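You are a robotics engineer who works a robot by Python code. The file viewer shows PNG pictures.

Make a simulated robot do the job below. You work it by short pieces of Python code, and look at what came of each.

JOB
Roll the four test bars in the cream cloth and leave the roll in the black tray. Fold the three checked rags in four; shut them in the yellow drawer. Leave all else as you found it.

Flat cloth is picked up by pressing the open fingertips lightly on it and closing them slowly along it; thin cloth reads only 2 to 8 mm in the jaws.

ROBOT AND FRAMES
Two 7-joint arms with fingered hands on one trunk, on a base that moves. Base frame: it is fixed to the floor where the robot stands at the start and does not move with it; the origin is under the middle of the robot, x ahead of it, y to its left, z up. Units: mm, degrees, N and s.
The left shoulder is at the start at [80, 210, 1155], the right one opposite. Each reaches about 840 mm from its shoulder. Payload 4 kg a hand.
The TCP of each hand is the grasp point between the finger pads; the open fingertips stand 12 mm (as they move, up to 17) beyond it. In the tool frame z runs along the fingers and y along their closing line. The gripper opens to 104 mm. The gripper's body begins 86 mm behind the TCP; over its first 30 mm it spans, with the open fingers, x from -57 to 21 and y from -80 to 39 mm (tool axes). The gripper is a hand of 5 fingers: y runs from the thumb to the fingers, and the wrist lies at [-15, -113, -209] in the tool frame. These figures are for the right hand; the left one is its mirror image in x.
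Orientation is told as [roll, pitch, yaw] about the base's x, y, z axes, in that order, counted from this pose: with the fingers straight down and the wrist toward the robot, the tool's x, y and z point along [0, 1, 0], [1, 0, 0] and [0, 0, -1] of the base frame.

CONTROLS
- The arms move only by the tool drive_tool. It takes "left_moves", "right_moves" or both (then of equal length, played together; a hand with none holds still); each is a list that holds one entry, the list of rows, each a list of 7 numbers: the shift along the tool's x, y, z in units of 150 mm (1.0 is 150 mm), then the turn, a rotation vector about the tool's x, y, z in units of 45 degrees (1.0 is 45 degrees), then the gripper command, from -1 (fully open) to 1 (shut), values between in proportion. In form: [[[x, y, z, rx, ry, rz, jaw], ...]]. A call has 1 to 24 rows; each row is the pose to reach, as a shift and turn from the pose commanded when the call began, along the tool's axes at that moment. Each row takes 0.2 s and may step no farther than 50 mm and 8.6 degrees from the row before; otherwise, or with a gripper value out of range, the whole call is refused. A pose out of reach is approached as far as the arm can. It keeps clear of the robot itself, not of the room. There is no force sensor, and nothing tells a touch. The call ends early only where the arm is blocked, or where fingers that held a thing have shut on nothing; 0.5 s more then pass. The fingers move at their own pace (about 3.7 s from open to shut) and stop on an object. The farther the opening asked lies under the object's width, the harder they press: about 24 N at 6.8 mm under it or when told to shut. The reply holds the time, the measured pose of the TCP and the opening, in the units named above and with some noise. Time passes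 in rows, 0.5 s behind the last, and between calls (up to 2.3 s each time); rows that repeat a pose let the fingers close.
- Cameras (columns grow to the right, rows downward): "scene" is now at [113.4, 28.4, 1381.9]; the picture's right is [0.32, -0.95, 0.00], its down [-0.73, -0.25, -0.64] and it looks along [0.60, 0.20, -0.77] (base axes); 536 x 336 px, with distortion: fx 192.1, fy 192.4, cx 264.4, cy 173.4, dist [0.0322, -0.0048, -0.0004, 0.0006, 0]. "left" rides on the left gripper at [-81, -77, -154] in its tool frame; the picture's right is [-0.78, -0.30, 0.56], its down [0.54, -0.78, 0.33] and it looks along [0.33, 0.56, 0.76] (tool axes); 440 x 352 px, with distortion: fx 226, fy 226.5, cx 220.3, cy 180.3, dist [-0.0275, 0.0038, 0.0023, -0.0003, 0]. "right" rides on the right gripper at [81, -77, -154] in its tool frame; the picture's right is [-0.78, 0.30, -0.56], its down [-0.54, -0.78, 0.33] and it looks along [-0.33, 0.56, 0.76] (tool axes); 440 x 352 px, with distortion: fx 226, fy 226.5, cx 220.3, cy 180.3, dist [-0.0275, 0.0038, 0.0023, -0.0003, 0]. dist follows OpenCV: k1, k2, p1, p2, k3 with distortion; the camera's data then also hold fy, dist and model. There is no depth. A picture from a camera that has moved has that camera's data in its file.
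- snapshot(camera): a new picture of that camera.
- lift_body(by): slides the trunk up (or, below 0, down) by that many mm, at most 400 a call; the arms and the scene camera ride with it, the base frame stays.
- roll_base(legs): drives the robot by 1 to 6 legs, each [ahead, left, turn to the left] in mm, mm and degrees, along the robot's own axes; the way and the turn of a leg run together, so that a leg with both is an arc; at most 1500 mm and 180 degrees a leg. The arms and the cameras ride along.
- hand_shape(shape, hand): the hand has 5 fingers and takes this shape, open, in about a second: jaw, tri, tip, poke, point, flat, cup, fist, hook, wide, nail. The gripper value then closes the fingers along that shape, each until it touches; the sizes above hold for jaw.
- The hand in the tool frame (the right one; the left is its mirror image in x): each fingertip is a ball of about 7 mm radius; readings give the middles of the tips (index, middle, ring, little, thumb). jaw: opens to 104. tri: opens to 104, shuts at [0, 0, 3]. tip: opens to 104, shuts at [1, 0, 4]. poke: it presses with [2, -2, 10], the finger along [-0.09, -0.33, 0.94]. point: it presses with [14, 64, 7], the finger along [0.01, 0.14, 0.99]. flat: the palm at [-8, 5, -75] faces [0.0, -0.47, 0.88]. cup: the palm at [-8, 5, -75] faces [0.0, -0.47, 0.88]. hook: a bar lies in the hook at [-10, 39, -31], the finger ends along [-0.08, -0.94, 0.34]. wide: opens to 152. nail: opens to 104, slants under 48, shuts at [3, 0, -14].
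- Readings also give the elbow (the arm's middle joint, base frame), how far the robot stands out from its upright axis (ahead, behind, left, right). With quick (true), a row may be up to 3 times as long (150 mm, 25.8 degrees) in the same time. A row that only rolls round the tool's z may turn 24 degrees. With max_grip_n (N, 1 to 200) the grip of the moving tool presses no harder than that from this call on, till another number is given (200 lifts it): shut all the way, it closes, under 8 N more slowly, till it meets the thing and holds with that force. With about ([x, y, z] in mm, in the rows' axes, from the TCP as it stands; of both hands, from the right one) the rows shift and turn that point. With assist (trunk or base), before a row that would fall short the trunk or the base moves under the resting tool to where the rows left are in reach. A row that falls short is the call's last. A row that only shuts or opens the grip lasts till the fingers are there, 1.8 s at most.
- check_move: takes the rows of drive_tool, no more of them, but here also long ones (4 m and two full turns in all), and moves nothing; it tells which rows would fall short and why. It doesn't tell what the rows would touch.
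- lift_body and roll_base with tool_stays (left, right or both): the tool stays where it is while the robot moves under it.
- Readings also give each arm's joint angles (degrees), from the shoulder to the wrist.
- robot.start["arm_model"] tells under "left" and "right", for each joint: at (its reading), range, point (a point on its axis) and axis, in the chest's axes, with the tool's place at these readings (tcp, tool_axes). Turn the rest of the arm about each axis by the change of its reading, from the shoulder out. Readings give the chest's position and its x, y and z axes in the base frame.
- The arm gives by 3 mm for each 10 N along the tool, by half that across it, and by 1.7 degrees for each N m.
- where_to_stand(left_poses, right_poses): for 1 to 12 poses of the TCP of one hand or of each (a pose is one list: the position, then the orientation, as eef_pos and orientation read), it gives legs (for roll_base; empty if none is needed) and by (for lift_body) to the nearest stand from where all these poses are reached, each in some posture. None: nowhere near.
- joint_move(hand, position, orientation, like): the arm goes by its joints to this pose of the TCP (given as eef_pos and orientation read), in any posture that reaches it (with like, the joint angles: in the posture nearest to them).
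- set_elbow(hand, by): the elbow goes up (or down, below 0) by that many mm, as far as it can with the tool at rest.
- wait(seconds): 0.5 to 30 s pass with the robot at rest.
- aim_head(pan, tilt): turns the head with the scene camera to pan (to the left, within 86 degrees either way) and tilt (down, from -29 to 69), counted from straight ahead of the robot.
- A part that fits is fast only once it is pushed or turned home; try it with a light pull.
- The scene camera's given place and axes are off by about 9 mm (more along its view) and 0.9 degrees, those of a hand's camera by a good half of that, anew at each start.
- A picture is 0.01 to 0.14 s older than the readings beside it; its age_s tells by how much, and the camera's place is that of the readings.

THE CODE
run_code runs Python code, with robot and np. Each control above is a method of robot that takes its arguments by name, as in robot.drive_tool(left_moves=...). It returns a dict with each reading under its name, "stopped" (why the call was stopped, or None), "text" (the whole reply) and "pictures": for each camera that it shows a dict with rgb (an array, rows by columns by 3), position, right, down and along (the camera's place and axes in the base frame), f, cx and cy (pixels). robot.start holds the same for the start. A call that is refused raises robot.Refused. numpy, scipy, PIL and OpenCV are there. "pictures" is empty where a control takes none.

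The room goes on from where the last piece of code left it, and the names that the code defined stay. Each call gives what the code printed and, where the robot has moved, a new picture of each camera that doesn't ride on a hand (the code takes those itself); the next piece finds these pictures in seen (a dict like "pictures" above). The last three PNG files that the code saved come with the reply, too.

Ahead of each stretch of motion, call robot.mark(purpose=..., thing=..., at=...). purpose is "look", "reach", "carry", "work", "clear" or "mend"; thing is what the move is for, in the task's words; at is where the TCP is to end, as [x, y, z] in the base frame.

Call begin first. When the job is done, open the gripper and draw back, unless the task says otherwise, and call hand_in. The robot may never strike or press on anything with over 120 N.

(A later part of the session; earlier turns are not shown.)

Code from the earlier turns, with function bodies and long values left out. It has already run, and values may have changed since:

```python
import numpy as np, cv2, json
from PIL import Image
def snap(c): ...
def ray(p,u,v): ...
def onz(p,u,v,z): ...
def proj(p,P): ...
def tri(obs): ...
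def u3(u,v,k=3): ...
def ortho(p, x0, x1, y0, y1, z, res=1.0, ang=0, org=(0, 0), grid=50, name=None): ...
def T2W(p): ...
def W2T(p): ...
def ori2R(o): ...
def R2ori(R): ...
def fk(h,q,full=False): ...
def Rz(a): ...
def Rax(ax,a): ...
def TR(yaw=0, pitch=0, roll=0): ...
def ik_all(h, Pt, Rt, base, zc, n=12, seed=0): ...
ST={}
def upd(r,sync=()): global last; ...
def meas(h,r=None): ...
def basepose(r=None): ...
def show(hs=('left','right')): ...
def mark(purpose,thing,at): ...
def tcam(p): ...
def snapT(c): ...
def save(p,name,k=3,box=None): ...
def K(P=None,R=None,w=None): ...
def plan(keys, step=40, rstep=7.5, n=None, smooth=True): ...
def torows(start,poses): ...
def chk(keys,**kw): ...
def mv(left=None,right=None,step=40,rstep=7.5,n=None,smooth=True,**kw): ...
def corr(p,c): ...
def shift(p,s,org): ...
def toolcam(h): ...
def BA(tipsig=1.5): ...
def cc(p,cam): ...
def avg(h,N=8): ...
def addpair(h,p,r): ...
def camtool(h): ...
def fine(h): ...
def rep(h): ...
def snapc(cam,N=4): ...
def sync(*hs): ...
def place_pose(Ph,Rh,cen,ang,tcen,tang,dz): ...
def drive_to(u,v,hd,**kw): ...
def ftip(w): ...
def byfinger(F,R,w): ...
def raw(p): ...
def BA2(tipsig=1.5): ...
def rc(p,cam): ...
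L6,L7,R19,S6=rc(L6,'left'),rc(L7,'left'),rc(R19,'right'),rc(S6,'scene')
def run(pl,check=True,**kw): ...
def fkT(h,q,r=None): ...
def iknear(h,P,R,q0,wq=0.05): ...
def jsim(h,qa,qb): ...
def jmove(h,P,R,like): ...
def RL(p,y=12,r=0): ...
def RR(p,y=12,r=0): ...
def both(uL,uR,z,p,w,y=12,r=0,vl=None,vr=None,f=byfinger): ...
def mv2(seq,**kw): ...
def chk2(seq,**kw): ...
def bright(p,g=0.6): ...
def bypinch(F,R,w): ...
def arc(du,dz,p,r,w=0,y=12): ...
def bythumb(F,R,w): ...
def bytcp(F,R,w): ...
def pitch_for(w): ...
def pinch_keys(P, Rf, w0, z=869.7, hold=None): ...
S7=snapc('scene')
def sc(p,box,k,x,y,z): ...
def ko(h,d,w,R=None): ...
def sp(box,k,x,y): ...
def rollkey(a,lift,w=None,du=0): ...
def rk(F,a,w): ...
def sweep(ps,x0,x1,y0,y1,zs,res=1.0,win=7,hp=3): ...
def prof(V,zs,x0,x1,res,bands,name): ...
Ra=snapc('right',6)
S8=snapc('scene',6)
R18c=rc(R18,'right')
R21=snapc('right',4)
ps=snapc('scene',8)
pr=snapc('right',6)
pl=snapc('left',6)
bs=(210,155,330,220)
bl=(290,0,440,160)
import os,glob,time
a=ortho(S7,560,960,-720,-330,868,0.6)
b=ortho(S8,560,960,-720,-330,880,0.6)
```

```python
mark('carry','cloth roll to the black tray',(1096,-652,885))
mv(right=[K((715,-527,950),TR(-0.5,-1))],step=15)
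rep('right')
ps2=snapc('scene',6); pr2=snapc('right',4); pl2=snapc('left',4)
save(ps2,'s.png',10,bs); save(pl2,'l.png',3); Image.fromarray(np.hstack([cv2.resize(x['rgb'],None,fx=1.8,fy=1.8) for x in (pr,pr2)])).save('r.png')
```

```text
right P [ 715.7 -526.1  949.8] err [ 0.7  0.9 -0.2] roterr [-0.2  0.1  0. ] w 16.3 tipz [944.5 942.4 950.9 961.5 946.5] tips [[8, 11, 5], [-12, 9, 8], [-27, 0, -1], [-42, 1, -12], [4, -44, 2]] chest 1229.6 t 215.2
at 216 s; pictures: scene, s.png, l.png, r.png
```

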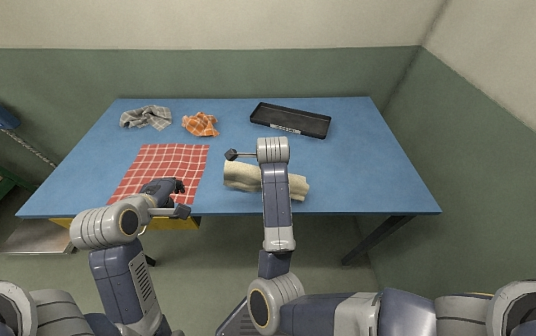

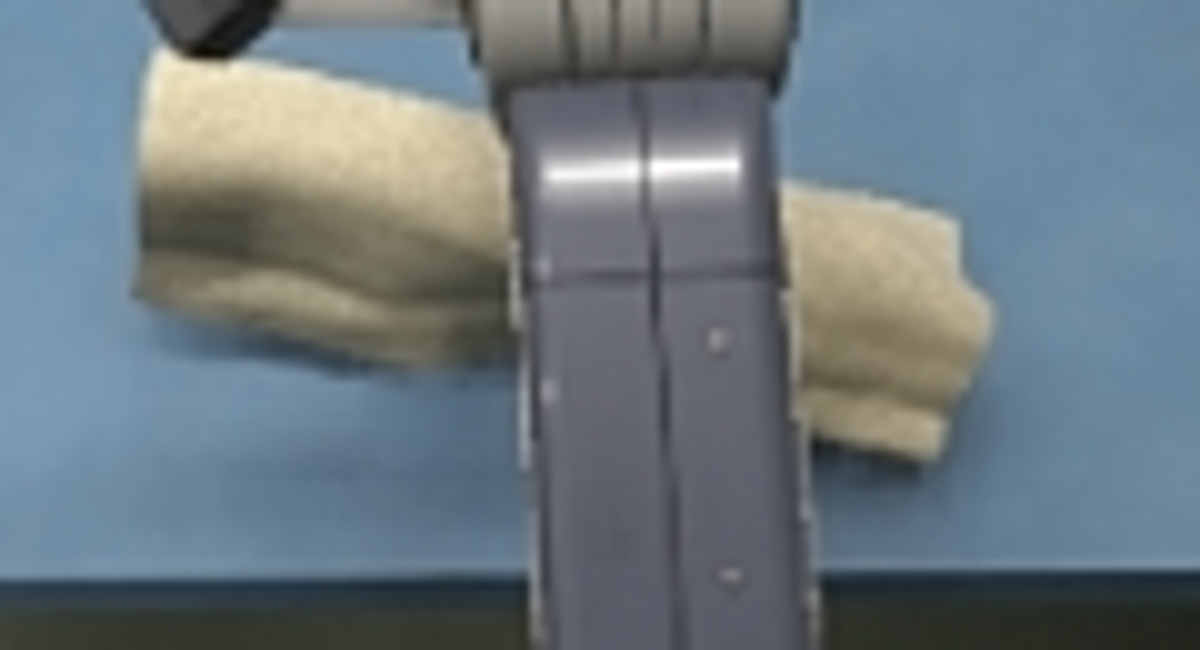

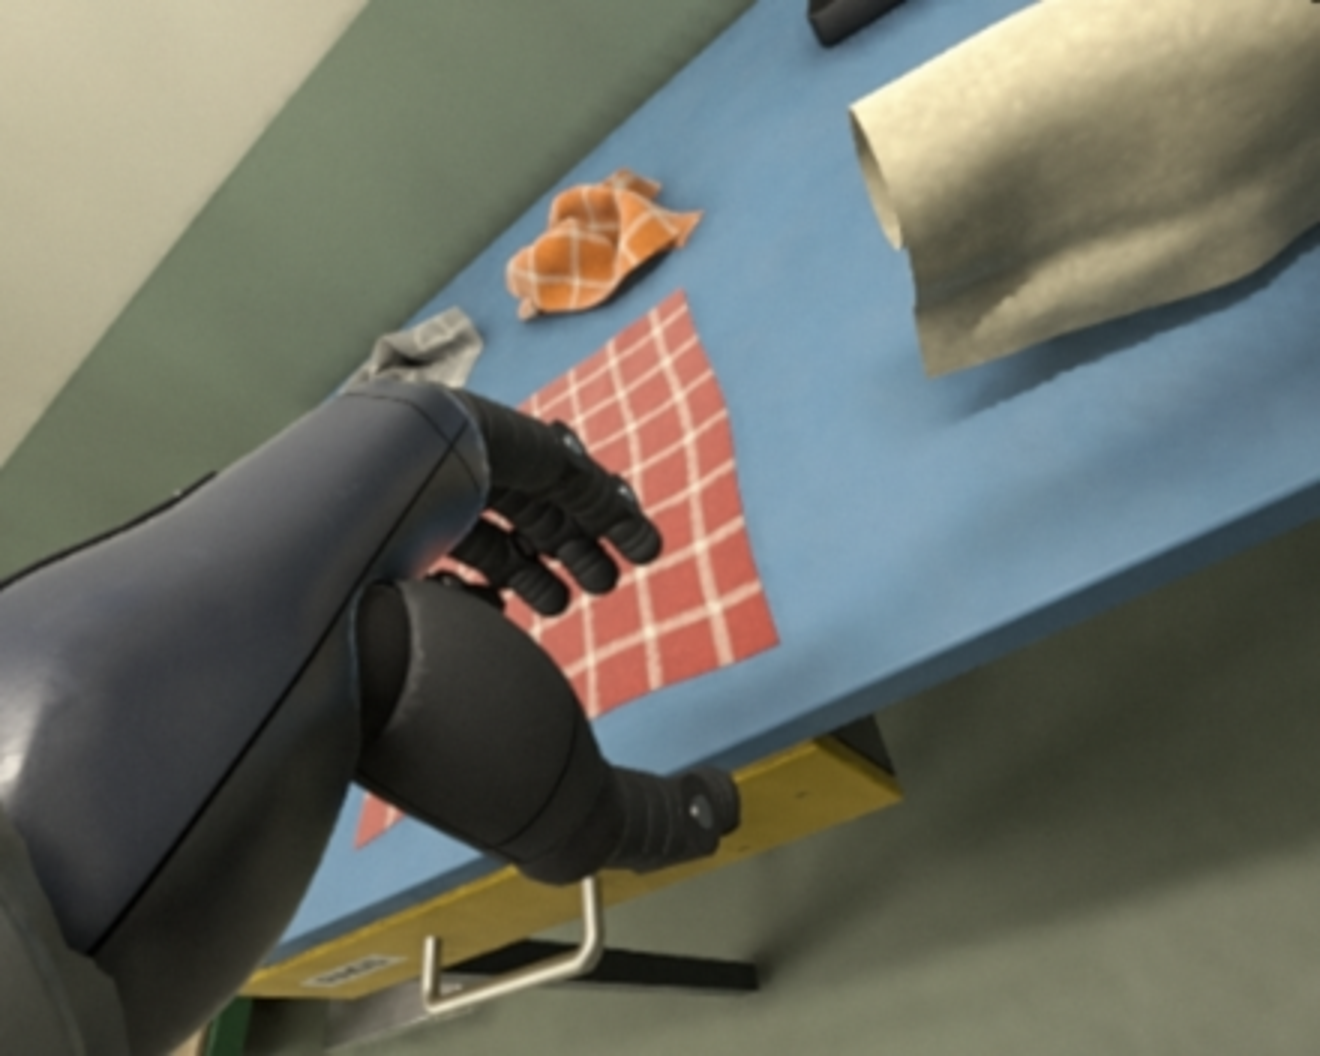

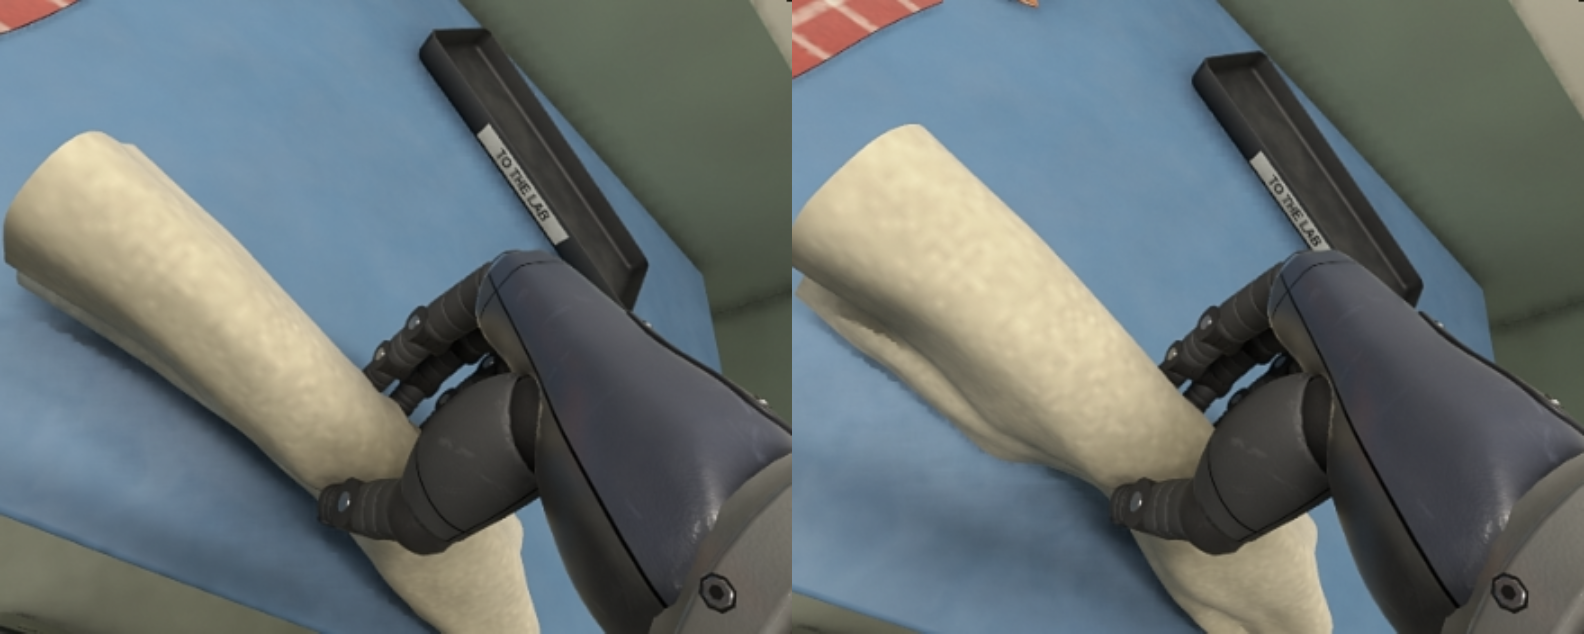

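```python
print('tail L',tri([(ps2,*sp(bs,10,133,293)),(pl2,*u3(930,377))]))
print('top L',tri([(pl2,*u3(852,106)),(pr2,(910-792)/1.8,125/1.8)]))
print('tail mid',tri([(ps2,*sp(bs,10,420,368)),(pl2,*u3(1235,282))]))
print('tail mid2',tri([(ps2,*sp(bs,10,420,368)),(pl2,*u3(1235,282)),(pr2,(1010-792)/1.8,460/1.8)]))
for z in (861,875,890,905,920):
    print(z,[sc(ps2,bs,10,x,y,z)[:2] for x,y in[(955,220),(995,315),(965,380),(935,462),(815,440),(785,182),(500,112),(160,50)]])
save(pr2,'r.png',3)
```

```text
tail L (array([ 697.6, -370.8,  894.2]), [1.1, 1.1])
top L (array([ 728.7, -392.7,  990.4]), [0.2, 0.2])
tail mid (array([ 677. , -473.2,  873.9]), [0.3, 0.3])
tail mid2 (array([ 678.6, -477.2,  872.4]), [4.2, 2.9, 6.9])
861 [array([ 750., -680.]), array([ 705., -689.]), array([ 676., -673.]), array([ 642., -657.]), array([ 652., -615.]), array([ 771., -616.]), array([ 810., -502.]), array([ 848., -358.])]
875 [array([ 739., -677.]), array([ 695., -685.]), array([ 667., -669.]), array([ 634., -654.]), array([ 643., -613.]), array([ 759., -613.]), array([ 798., -502.]), array([ 835., -362.])]
890 [array([ 728., -673.]), array([ 685., -680.]), array([ 658., -666.]), array([ 625., -650.]), array([ 634., -611.]), array([ 748., -611.]), array([ 785., -503.]), array([ 821., -366.])]
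905 [array([ 717., -669.]), array([ 675., -676.]), array([ 648., -662.]), array([ 616., -647.]), array([ 626., -608.]), array([ 736., -609.]), array([ 772., -503.]), array([ 808., -370.])]
920 [array([ 705., -664.]), array([ 664., -672.]), array([ 639., -658.]), array([ 608., -644.]), array([ 617., -606.]), array([ 724., -606.]), array([ 759., -504.]), array([ 794., -374.])]
at 216 s; pictures: r.png
```

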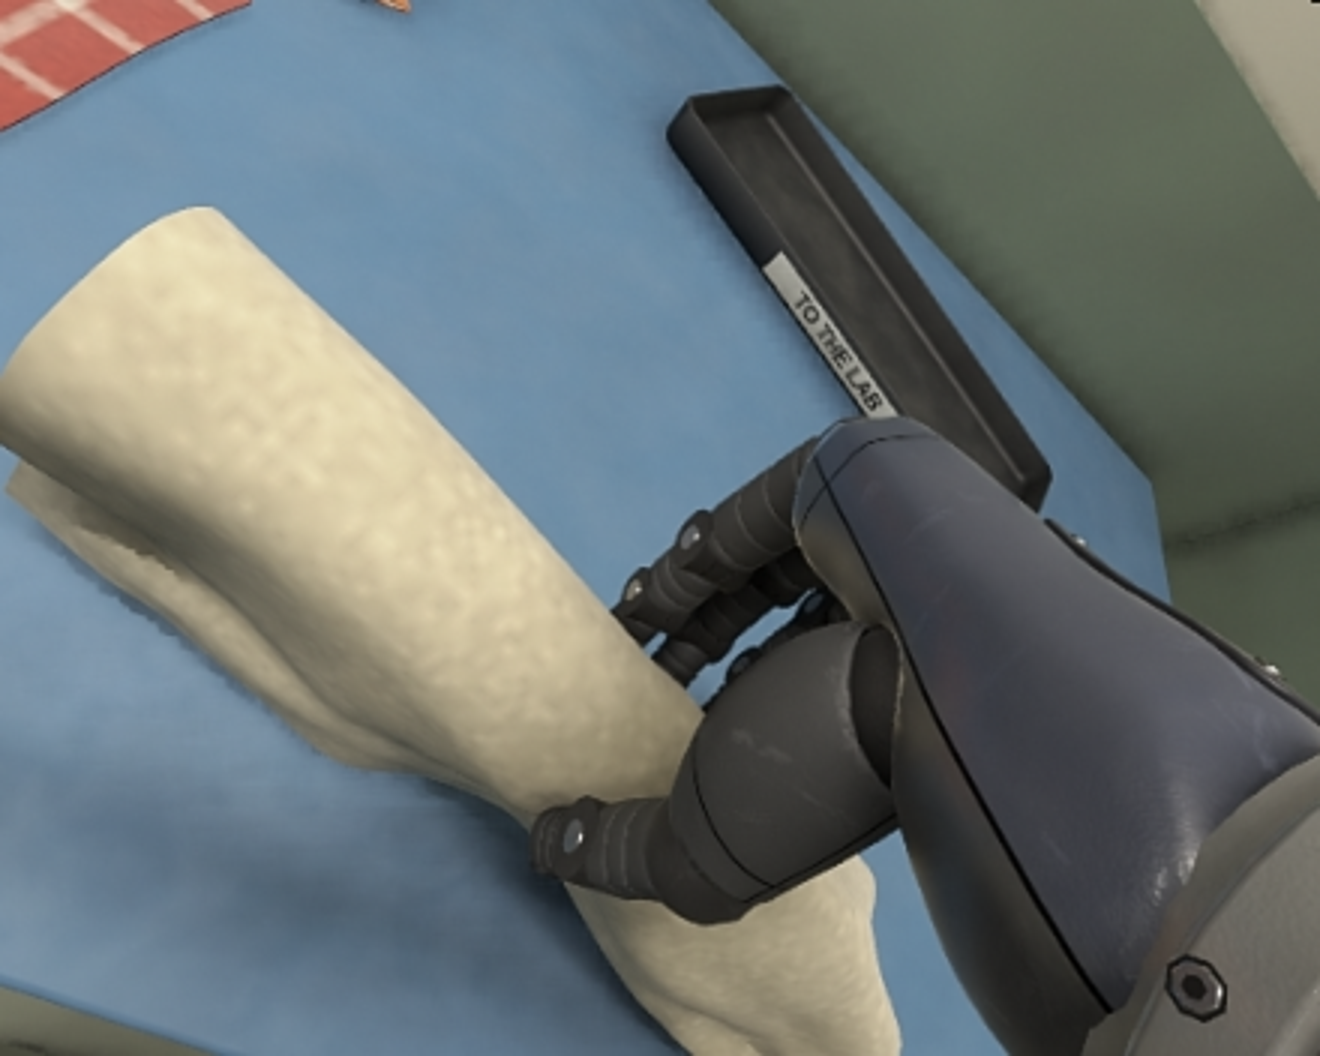

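```python
Rc=TR(-12.6,-6,-9)
mv(right=[K((740,-545,990),TR(-3,-2,-4)),K((870,-700,1005),Rc)],step=[18,28],rstep=4)
drive_to(390,-440,-1)
show();rep('right')
ps=snapc('scene',6); pr=snapc('right',4); pl=snapc('left',4)
save(ps,'s.png',3); save(pl,'l.png',3); save(pr,'r.png',3)
```

```text
leg [ 2.033e+02  7.470e+01 -1.000e-01]
t 221.5 base [ 383.4 -438.6   -0.9] chest z 1228.3
left P [ 781.4 -197.3  974.9] ori [  0.  -10.1   3.7] err [-1.3  0.3  0. ] w 59.4 q [-37.0, -1.2, 51.7, 137.8, 8.1, -90.1, -6.2] elb [ 443. -234.  929.]
right P [1072.4 -627.8 1005.2] ori [ -9.3  -6.  -12.7] err [ 0.4 -0.1  0.7] w 13.6 q [-31.3, 62.3, 44.1, 64.5, -49.9, -68.7, -2.2] elb [ 678. -509. 1076.]
right P [1072.  -627.7 1004.7] err [-0.1  0.   0.1] roterr [-0. -0.  0.] w 13.6 tipz [ 998.8  998.4 1010.  1022.9  997. ] tips [[8, 12, 6], [-9, 9, 9], [-27, 0, -1], [-42, 1, -12], [3, -42, 3]] chest 1228.3 t 221.5
at 223 s; pictures: scene, s.png, l.png, r.png
```

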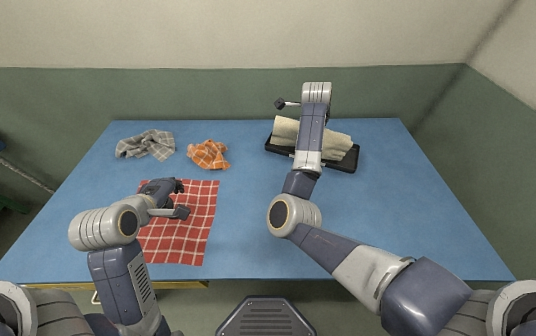

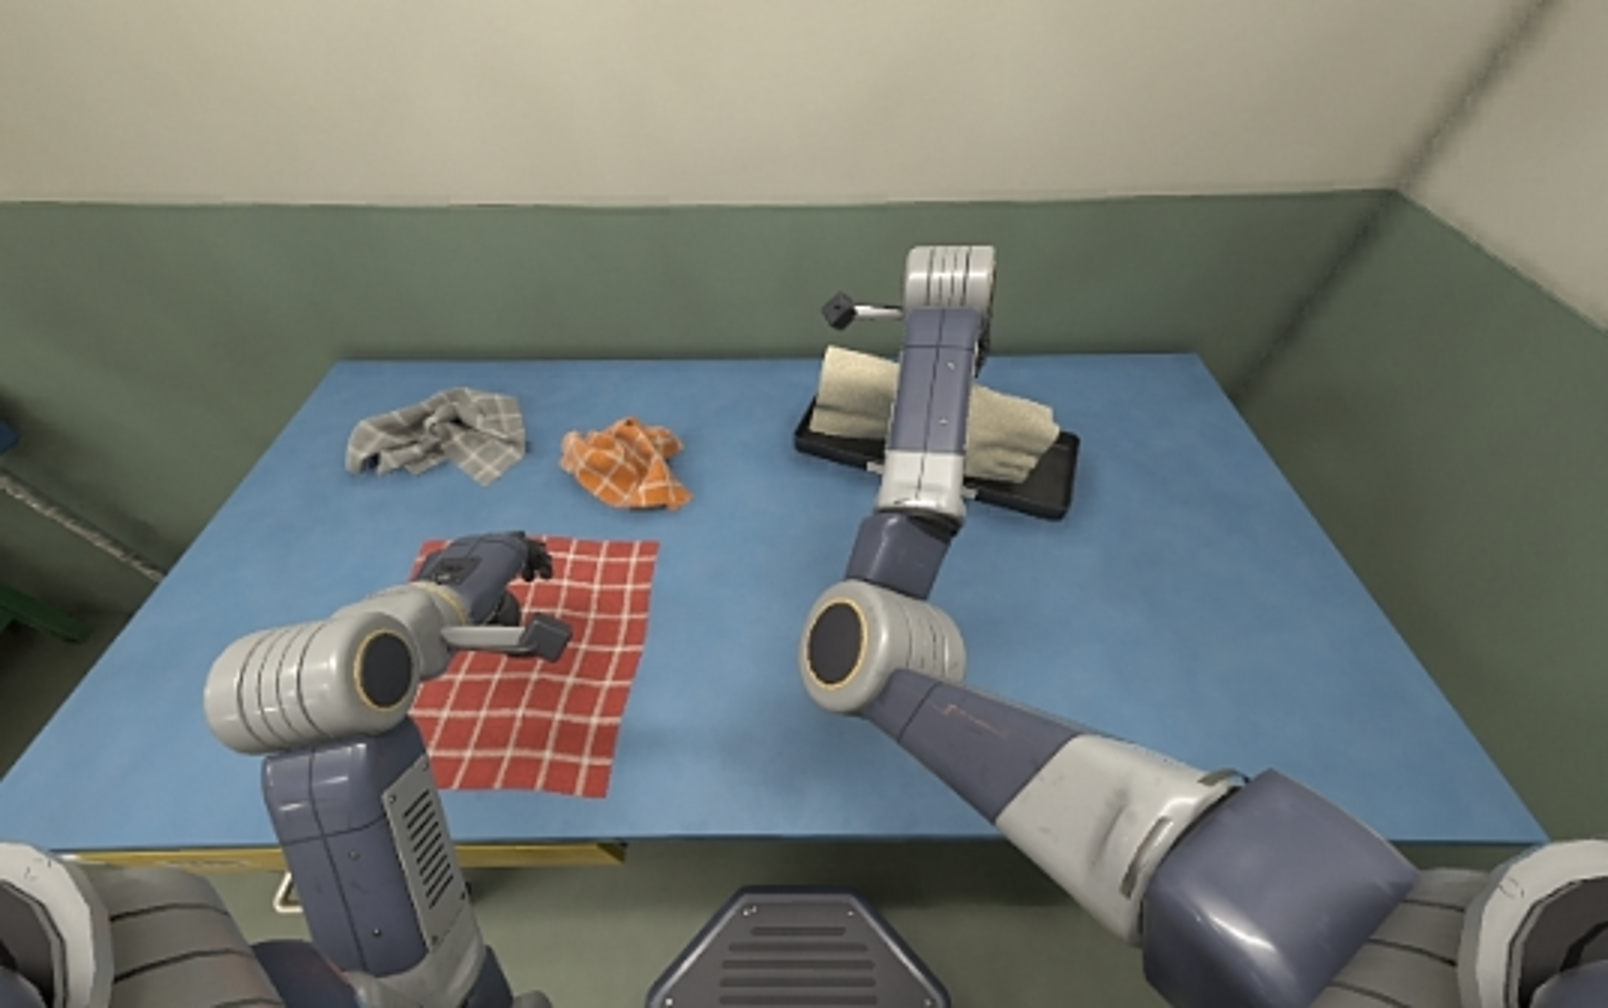

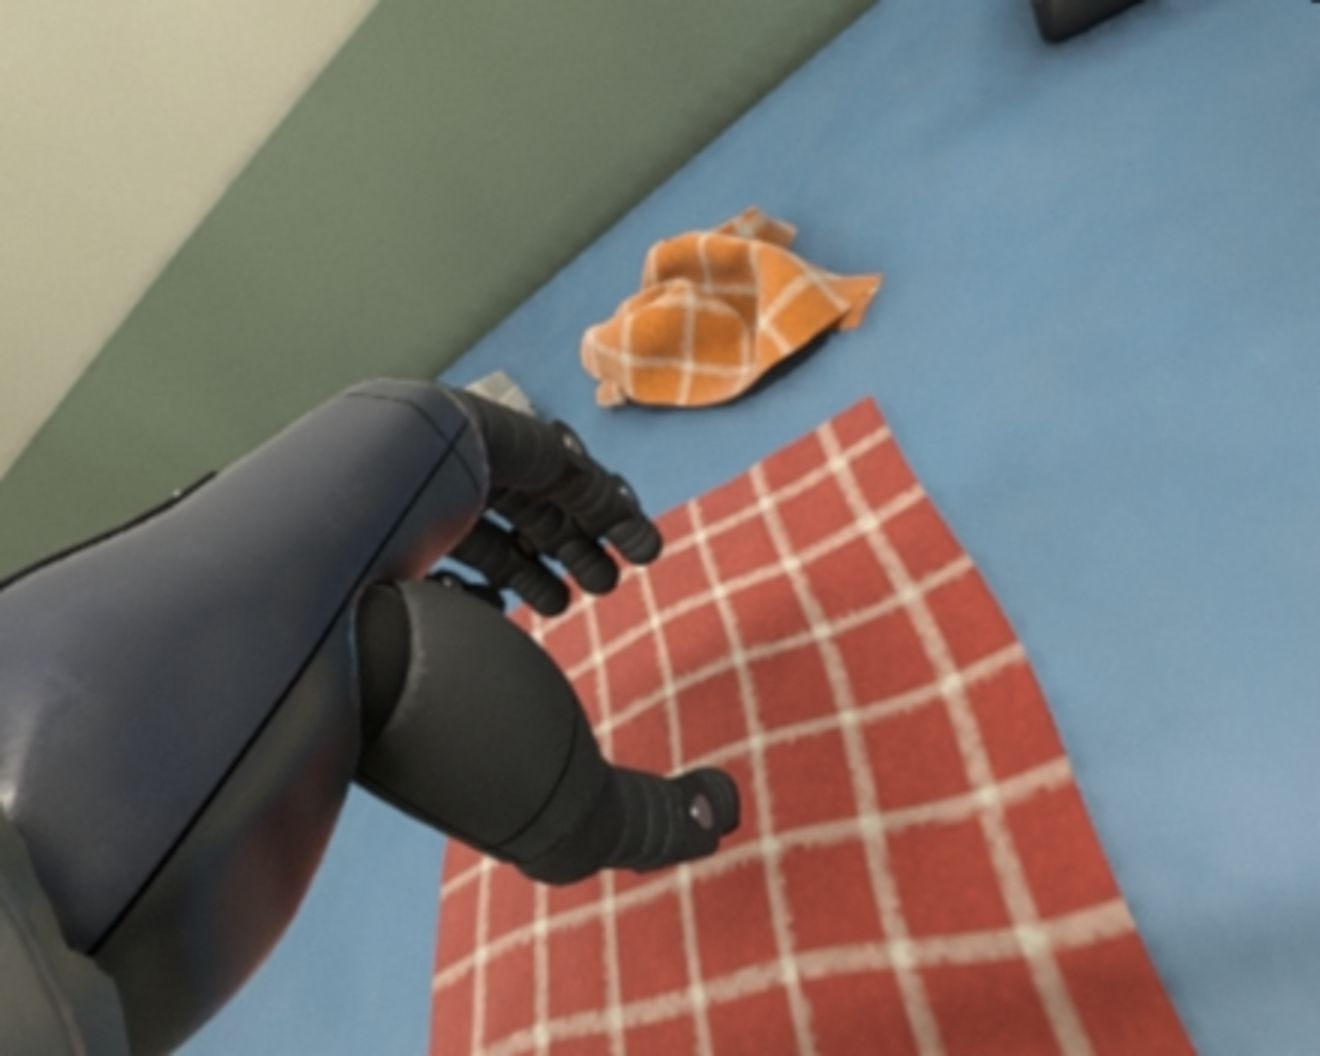

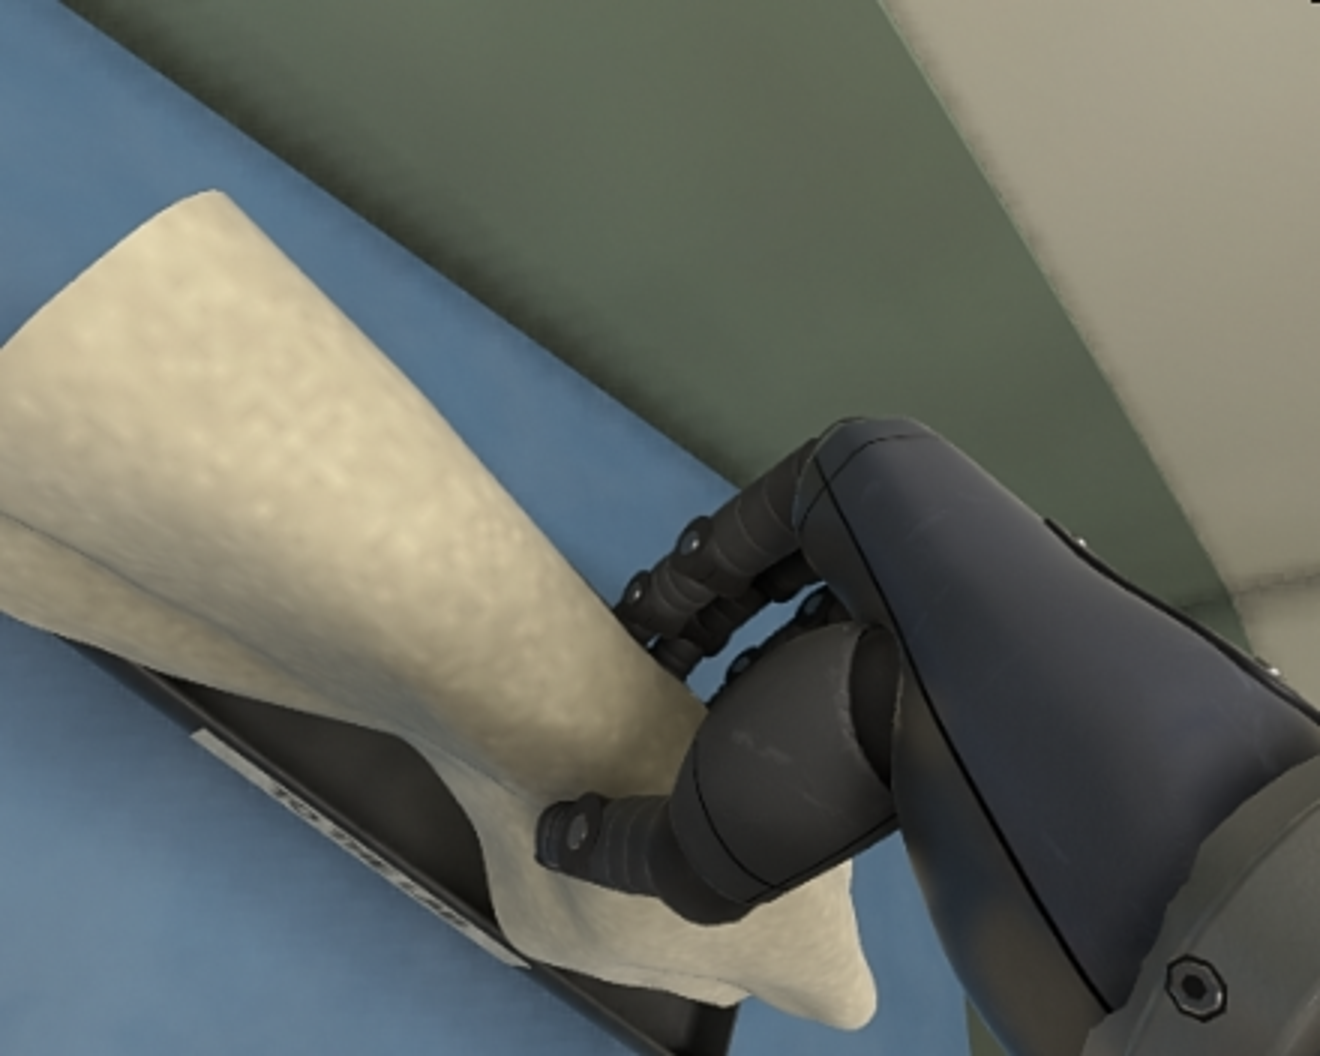

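```python
ps=snapc('scene',10)
S10,L10,R22=ps,pl,pr
bs=(255,105,370,180); save(ps,'s.png',10,bs)
print('top L',tri([(ps,*u3(828,347)),(pr,*u3(215,190))]))
print('tail R',tri([(ps,*u3(1022,482)),(pr,*u3(735,1005))]))
print('end R',tri([(ps,*u3(1060,428)),(pr,*u3(870,1020))]))
for P in [(1098,-452,890),(1238,-507,890),(1094,-853,890),(954,-797,890)]: print((proj(ps,P)[0]-bs[:2]+.5)*10)
ortho(ps,900,1330,-900,-400,890,0.5,name='o.png')
```

```text
top L (array([1118.7, -495.7, 1025. ]), [0.3, 0.3])
tail R (array([ 987. , -744.2,  926.6]), [13.6, 13.6])
end R (array([ 994.4, -759.2,  992.5]), [2.2, 2.2])
[ 99.74945487 411.60751898]
[211.40647779 202.13153163]
[1048.69255589  397.78002217]
[1018.37567911  657.23065349]
at 223 s; pictures: s.png, o.png
```

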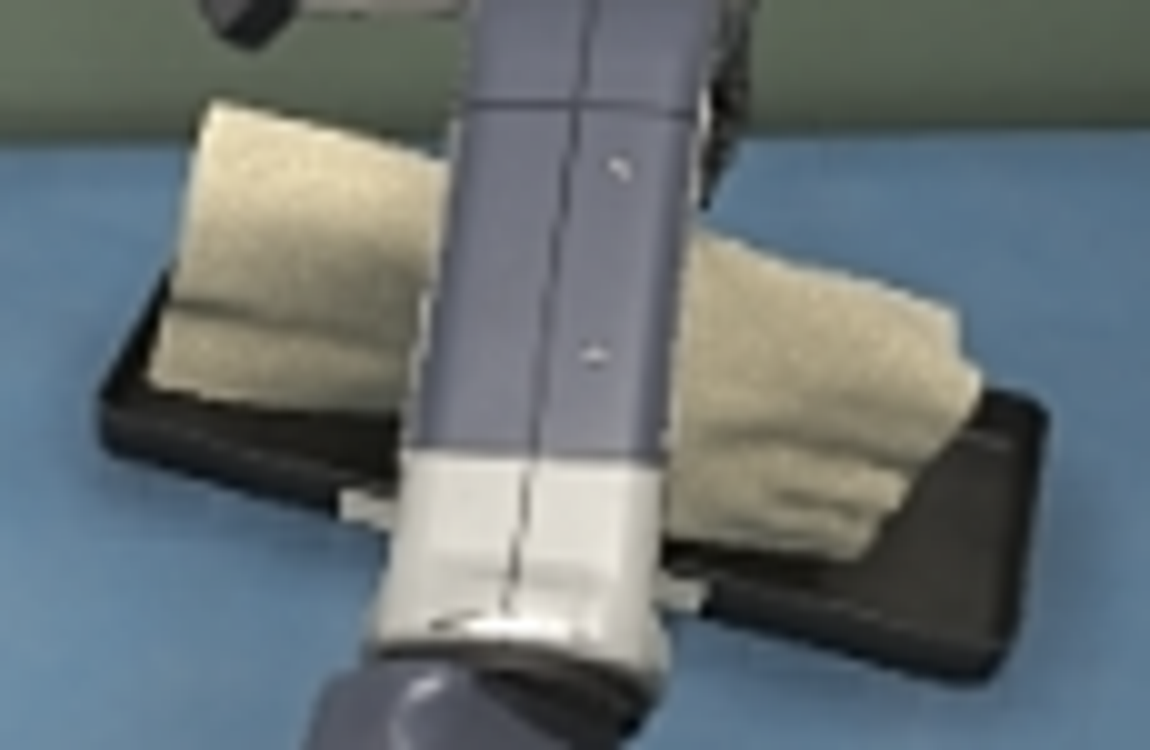

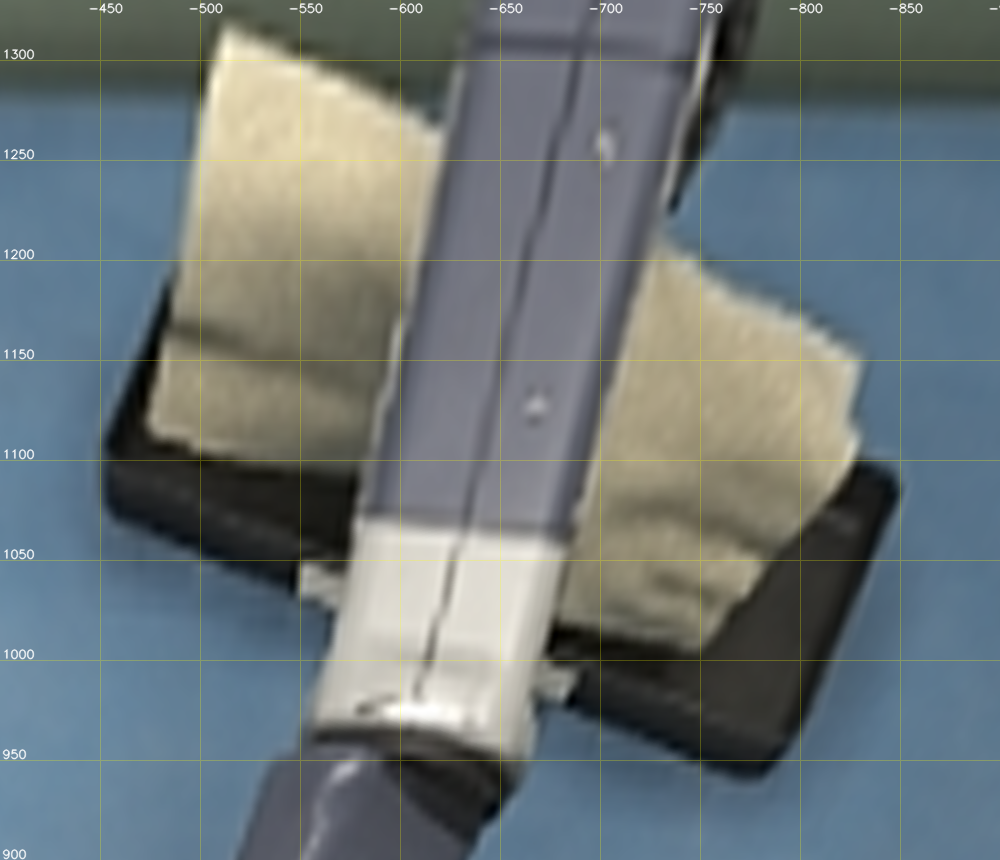

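```python
Ct=np.array([1096,-652,0.]);nT=Rz(-22.6)@[1,0,0];mT=Rz(-22.6)@[0,1,0]
def lay(s,z,R,t=4):
    Q=Ct+s*nT+t*mT-R@np.array([3,-35,3.]);Q[2]=z;return K(Q,R)
ks=[lay(10,1000,TR(-13,-10,-9)),lay(56,966,TR(-13.5,-14,-9)),lay(55,955,TR(-13.5,-14,-9)),lay(36,942,TR(-13.5,-11,-9)),lay(5,917,TR(-13.5,-6,-8)),lay(-24,890,TR(-13.5,-1,-7)),lay(-30,882,TR(-13.5,0,-6))]
print([k[0].round() for k in ks])
st=[28,20,11,12,12,12,6]
mv(right=ks,step=st)
show();rep('right')
ps=snapc('scene',6); pr=snapc('right',4)
save(ps,'s.png',10,bs);  save(pr,'r.png',3)
```

```text
[array([1139., -662., 1000.]), array([1181., -680.,  966.]), array([1180., -680.,  955.]), array([1163., -672.,  942.]), array([1135., -661.,  917.]), array([1109., -650.,  890.]), array([1103., -648.,  882.])]
t 227.2 base [ 383.4 -438.7   -0.9] chest z 1228.5
left P [ 781.1 -197.3  975.1] ori [  0.  -10.1   3.7] err [-1.6  0.3  0.2] w 59.4 q [-37.0, -1.2, 51.7, 137.8, 8.1, -90.1, -6.2] elb [ 443. -234.  929.]
right P [1104.2 -647.7  884.1] ori [ -6.1  -0.3 -13.3] err [ 1.  -0.2  2.1] w 13.4 q [-20.0, 60.7, 45.6, 41.1, -47.8, -55.0, 5.2] elb [ 698. -556. 1069.]
right P [1103.5 -647.5  883.7] err [0.3 0.1 1.7] roterr [-0.2 -0.2  0.1] w 13.4 tipz [876.9 875.9 887.7 899.7 880.4] tips [[8, 12, 6], [-9, 9, 9], [-27, 0, -1], [-42, 1, -12], [2, -42, 3]] chest 1228.5 t 227.2
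at 228 s; pictures: scene, s.png, r.png
```

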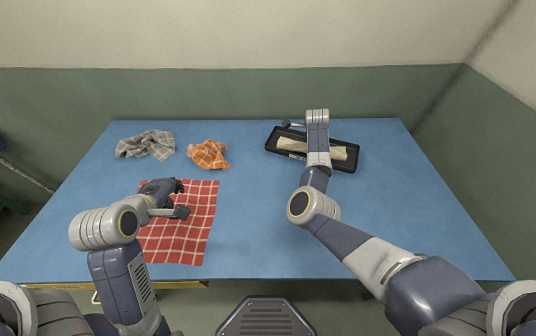

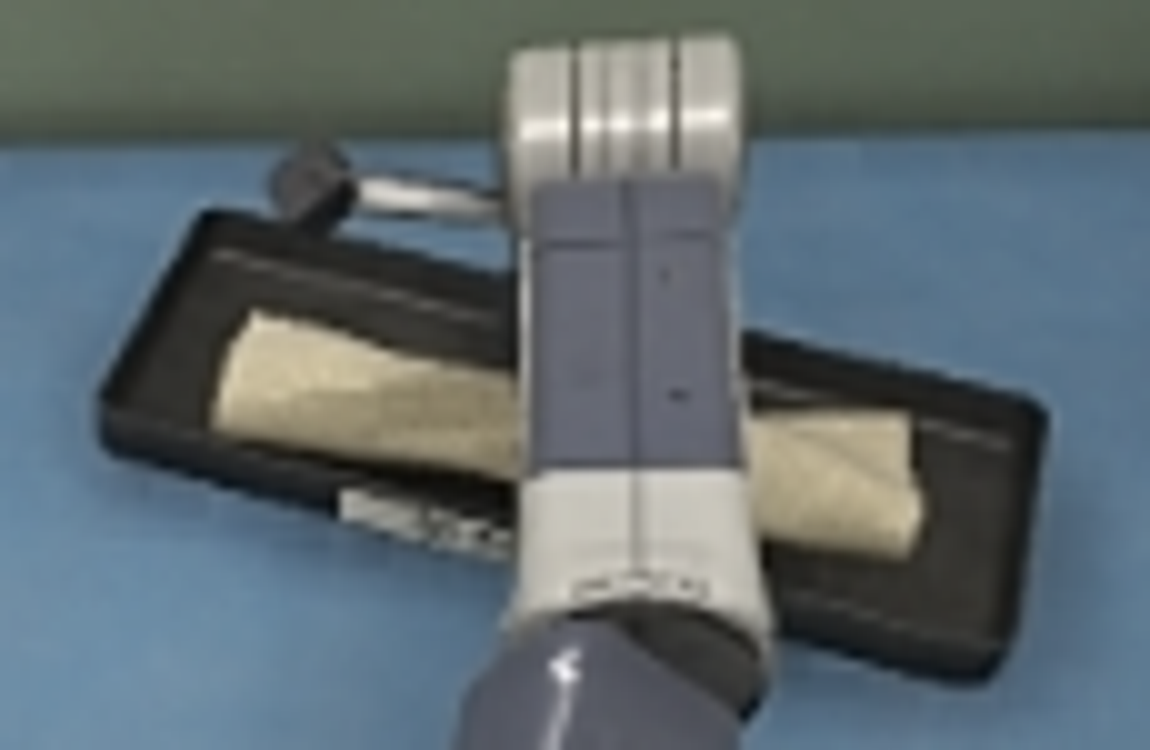

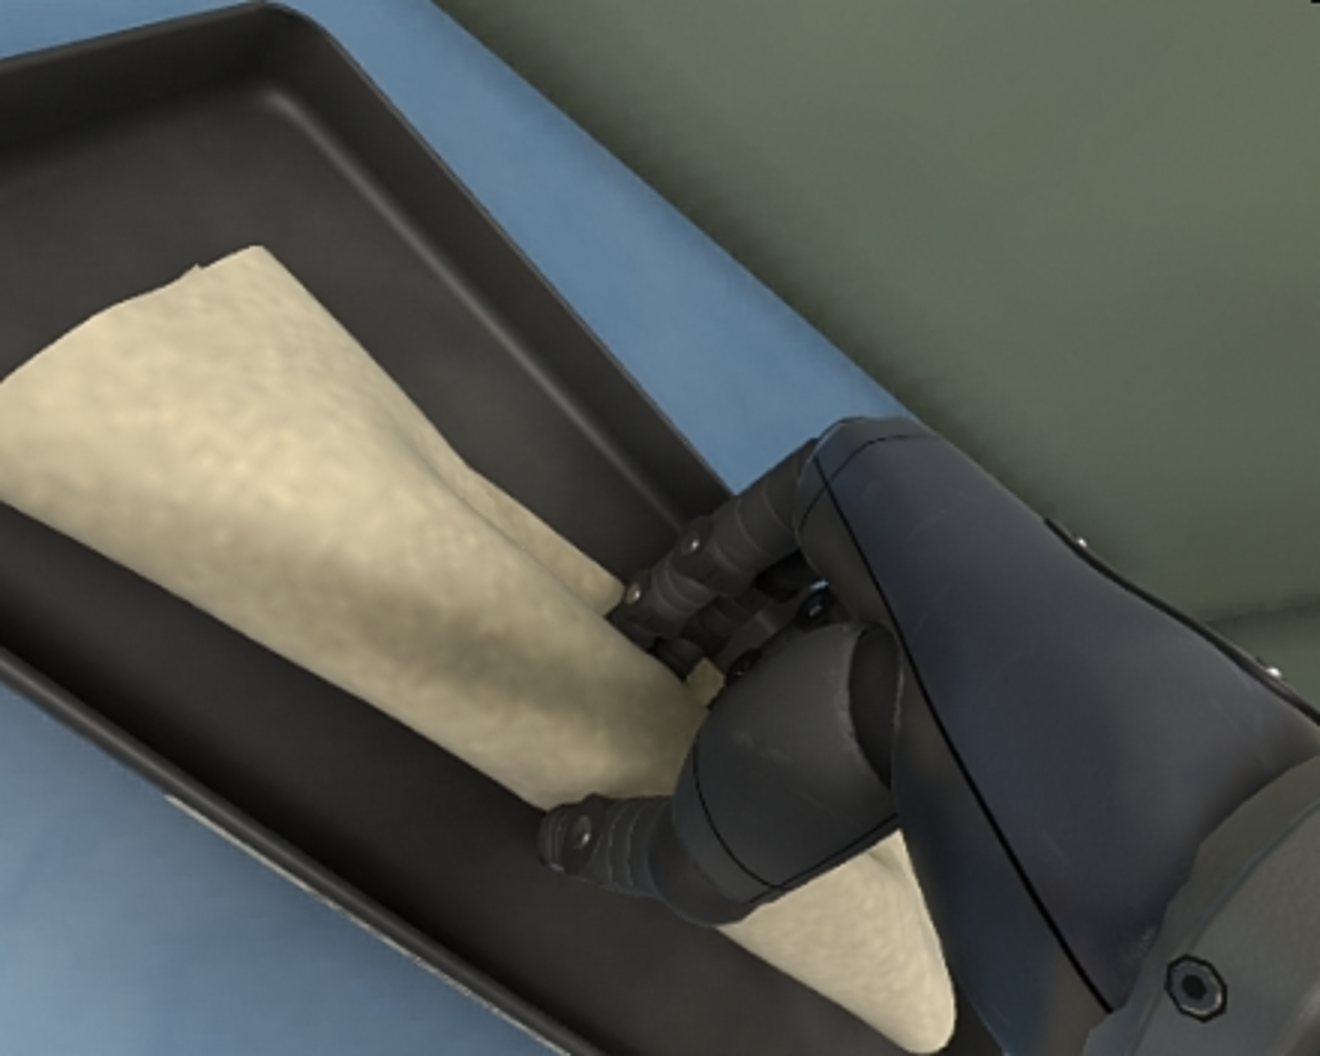

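```python
P=ST['right'][0].copy();R=ST['right'][1]
mark('clear','cloth roll',P+[-5,0,45])
mv(right=[K(P+[0,0,1],R,78),K(P-3*nT+[0,0,2]),K(P-8*nT+[0,0,48],TR(-20,3,-2),74)],n=[1,2,3],smooth=False)
rep('right')
ps=snapc('scene',8); pr=snapc('right',4)
save(ps,'s.png',10,bs);  save(pr,'r.png',3)
Image.fromarray(np.hstack([ortho(p,-90,90,-200,200,878,0.55,ang=-22.6,org=Ct[:2],grid=25) for p in (ps,pr)])).save('o.png')
```

```text
right P [1095.6 -644.3  930.9] err [-0.2  0.2  0.9] roterr [-0.1  0.   0.1] w 72.2 tipz [924.4 924.7 928.9 944.3 930.8] tips [[6, 45, 4], [-10, 44, 4], [-28, 45, 1], [-43, 46, -14], [0, -45, 2]] chest 1228.4 t 229.5
at 230 s; pictures: scene, s.png, r.png, o.png
```

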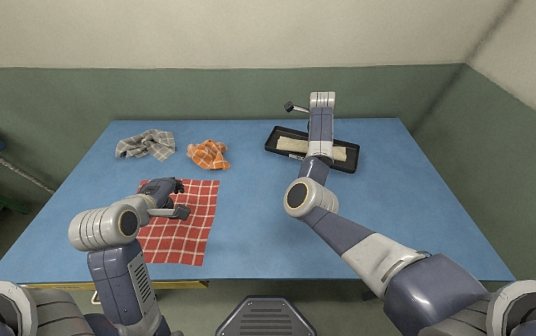

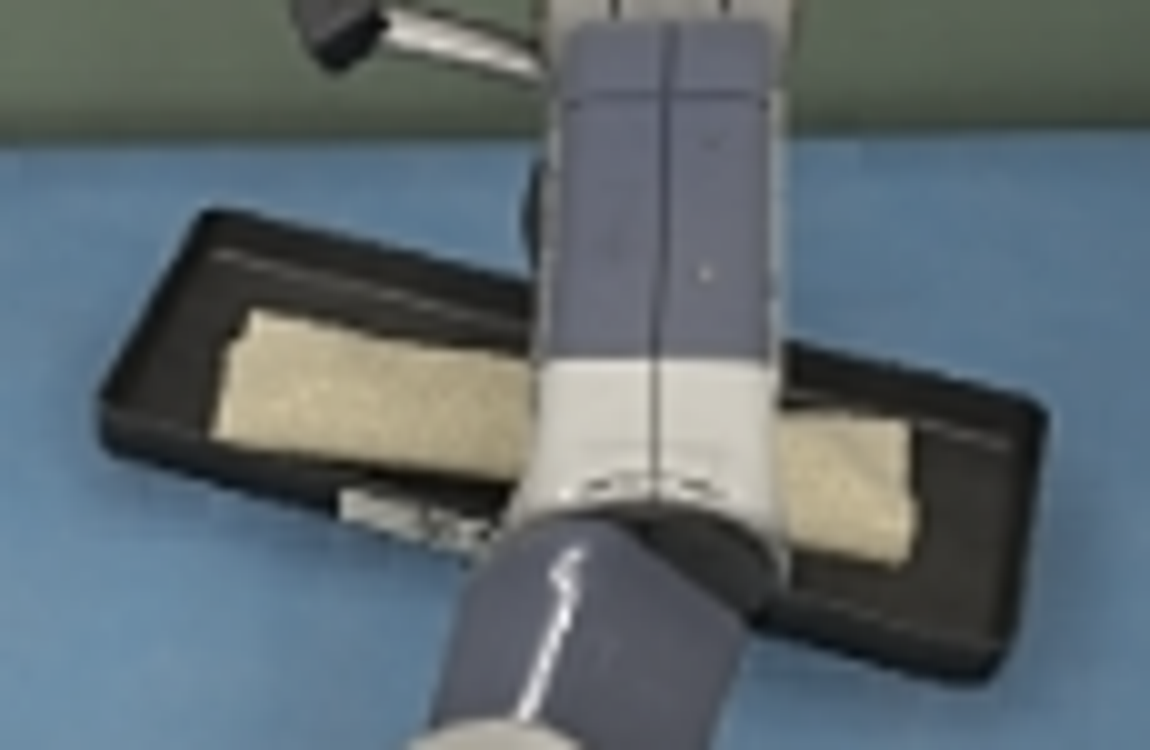

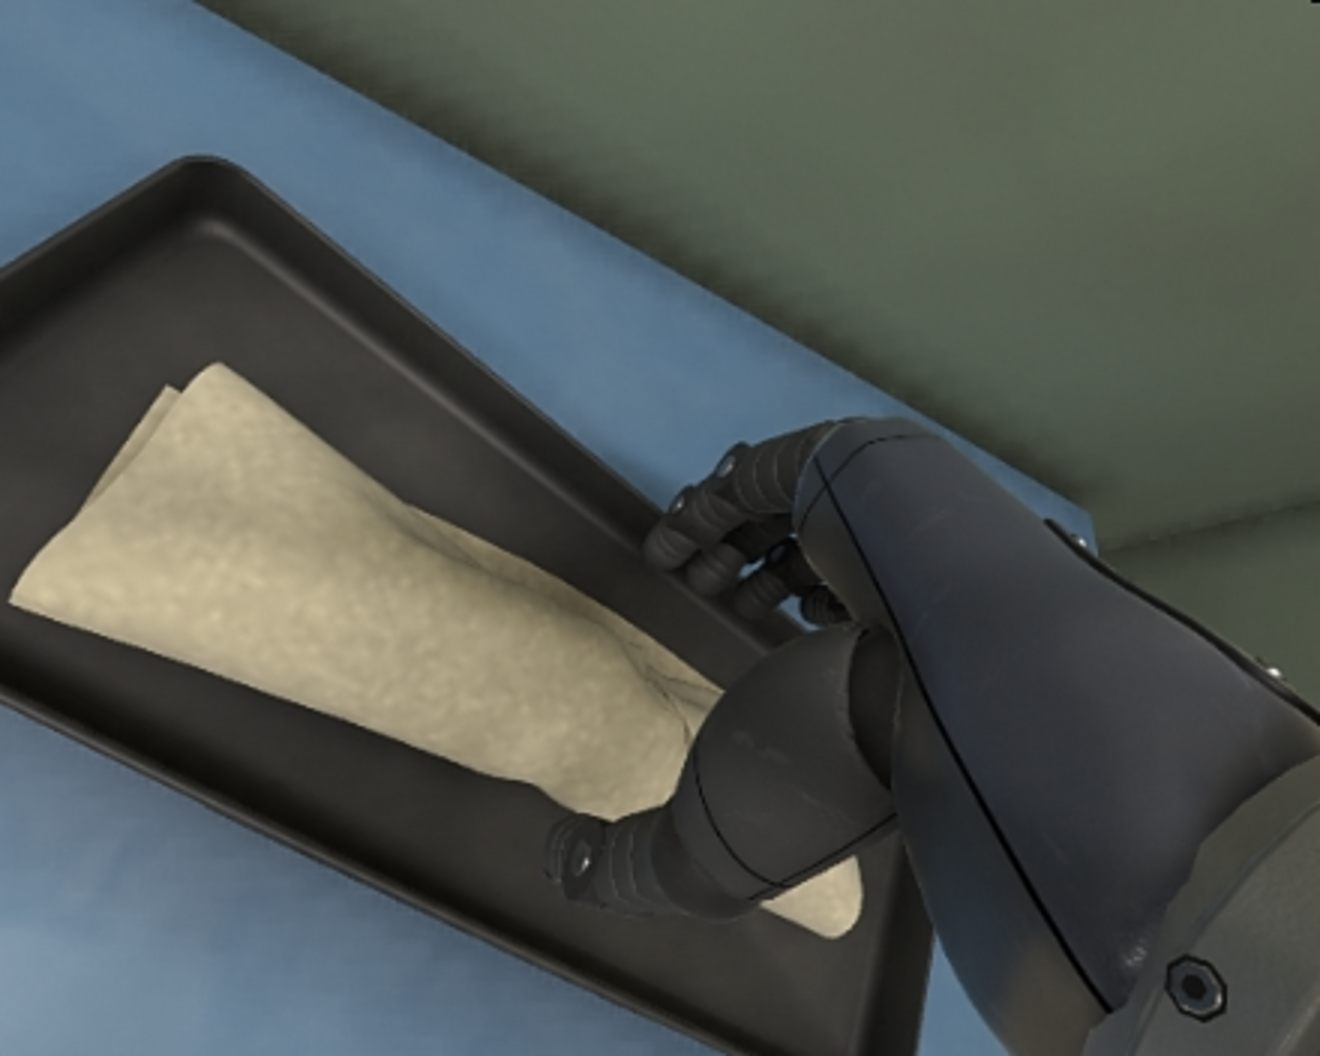

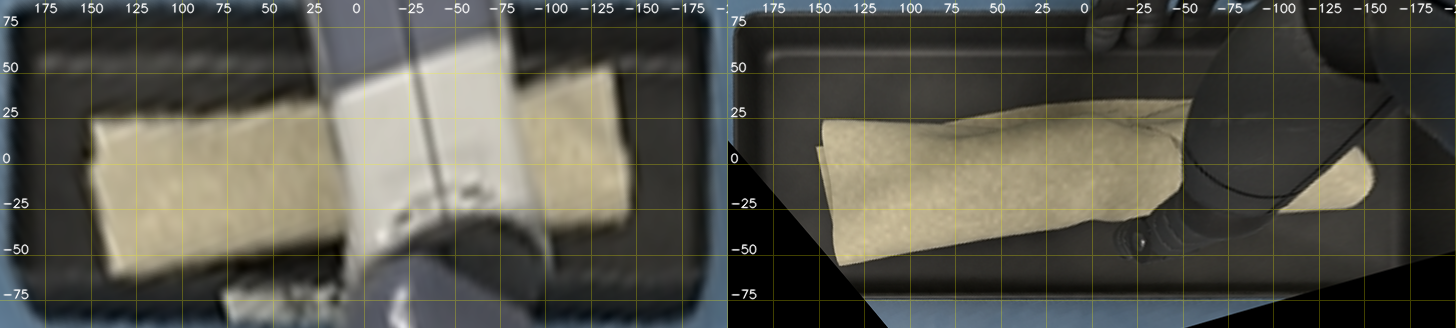

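```python
S11=snapc('scene',16); L11=snapc('left',12)
bo=(175,130,240,178); save(S11,'s.png',16,bo)
bg=(108,120,185,170); save(S11,'a.png',16,bg)
bl=(180,55,310,150); save(L11,'l.png',9,bl)
```

```text
at 230 s; pictures: s.png, a.png, l.png
```

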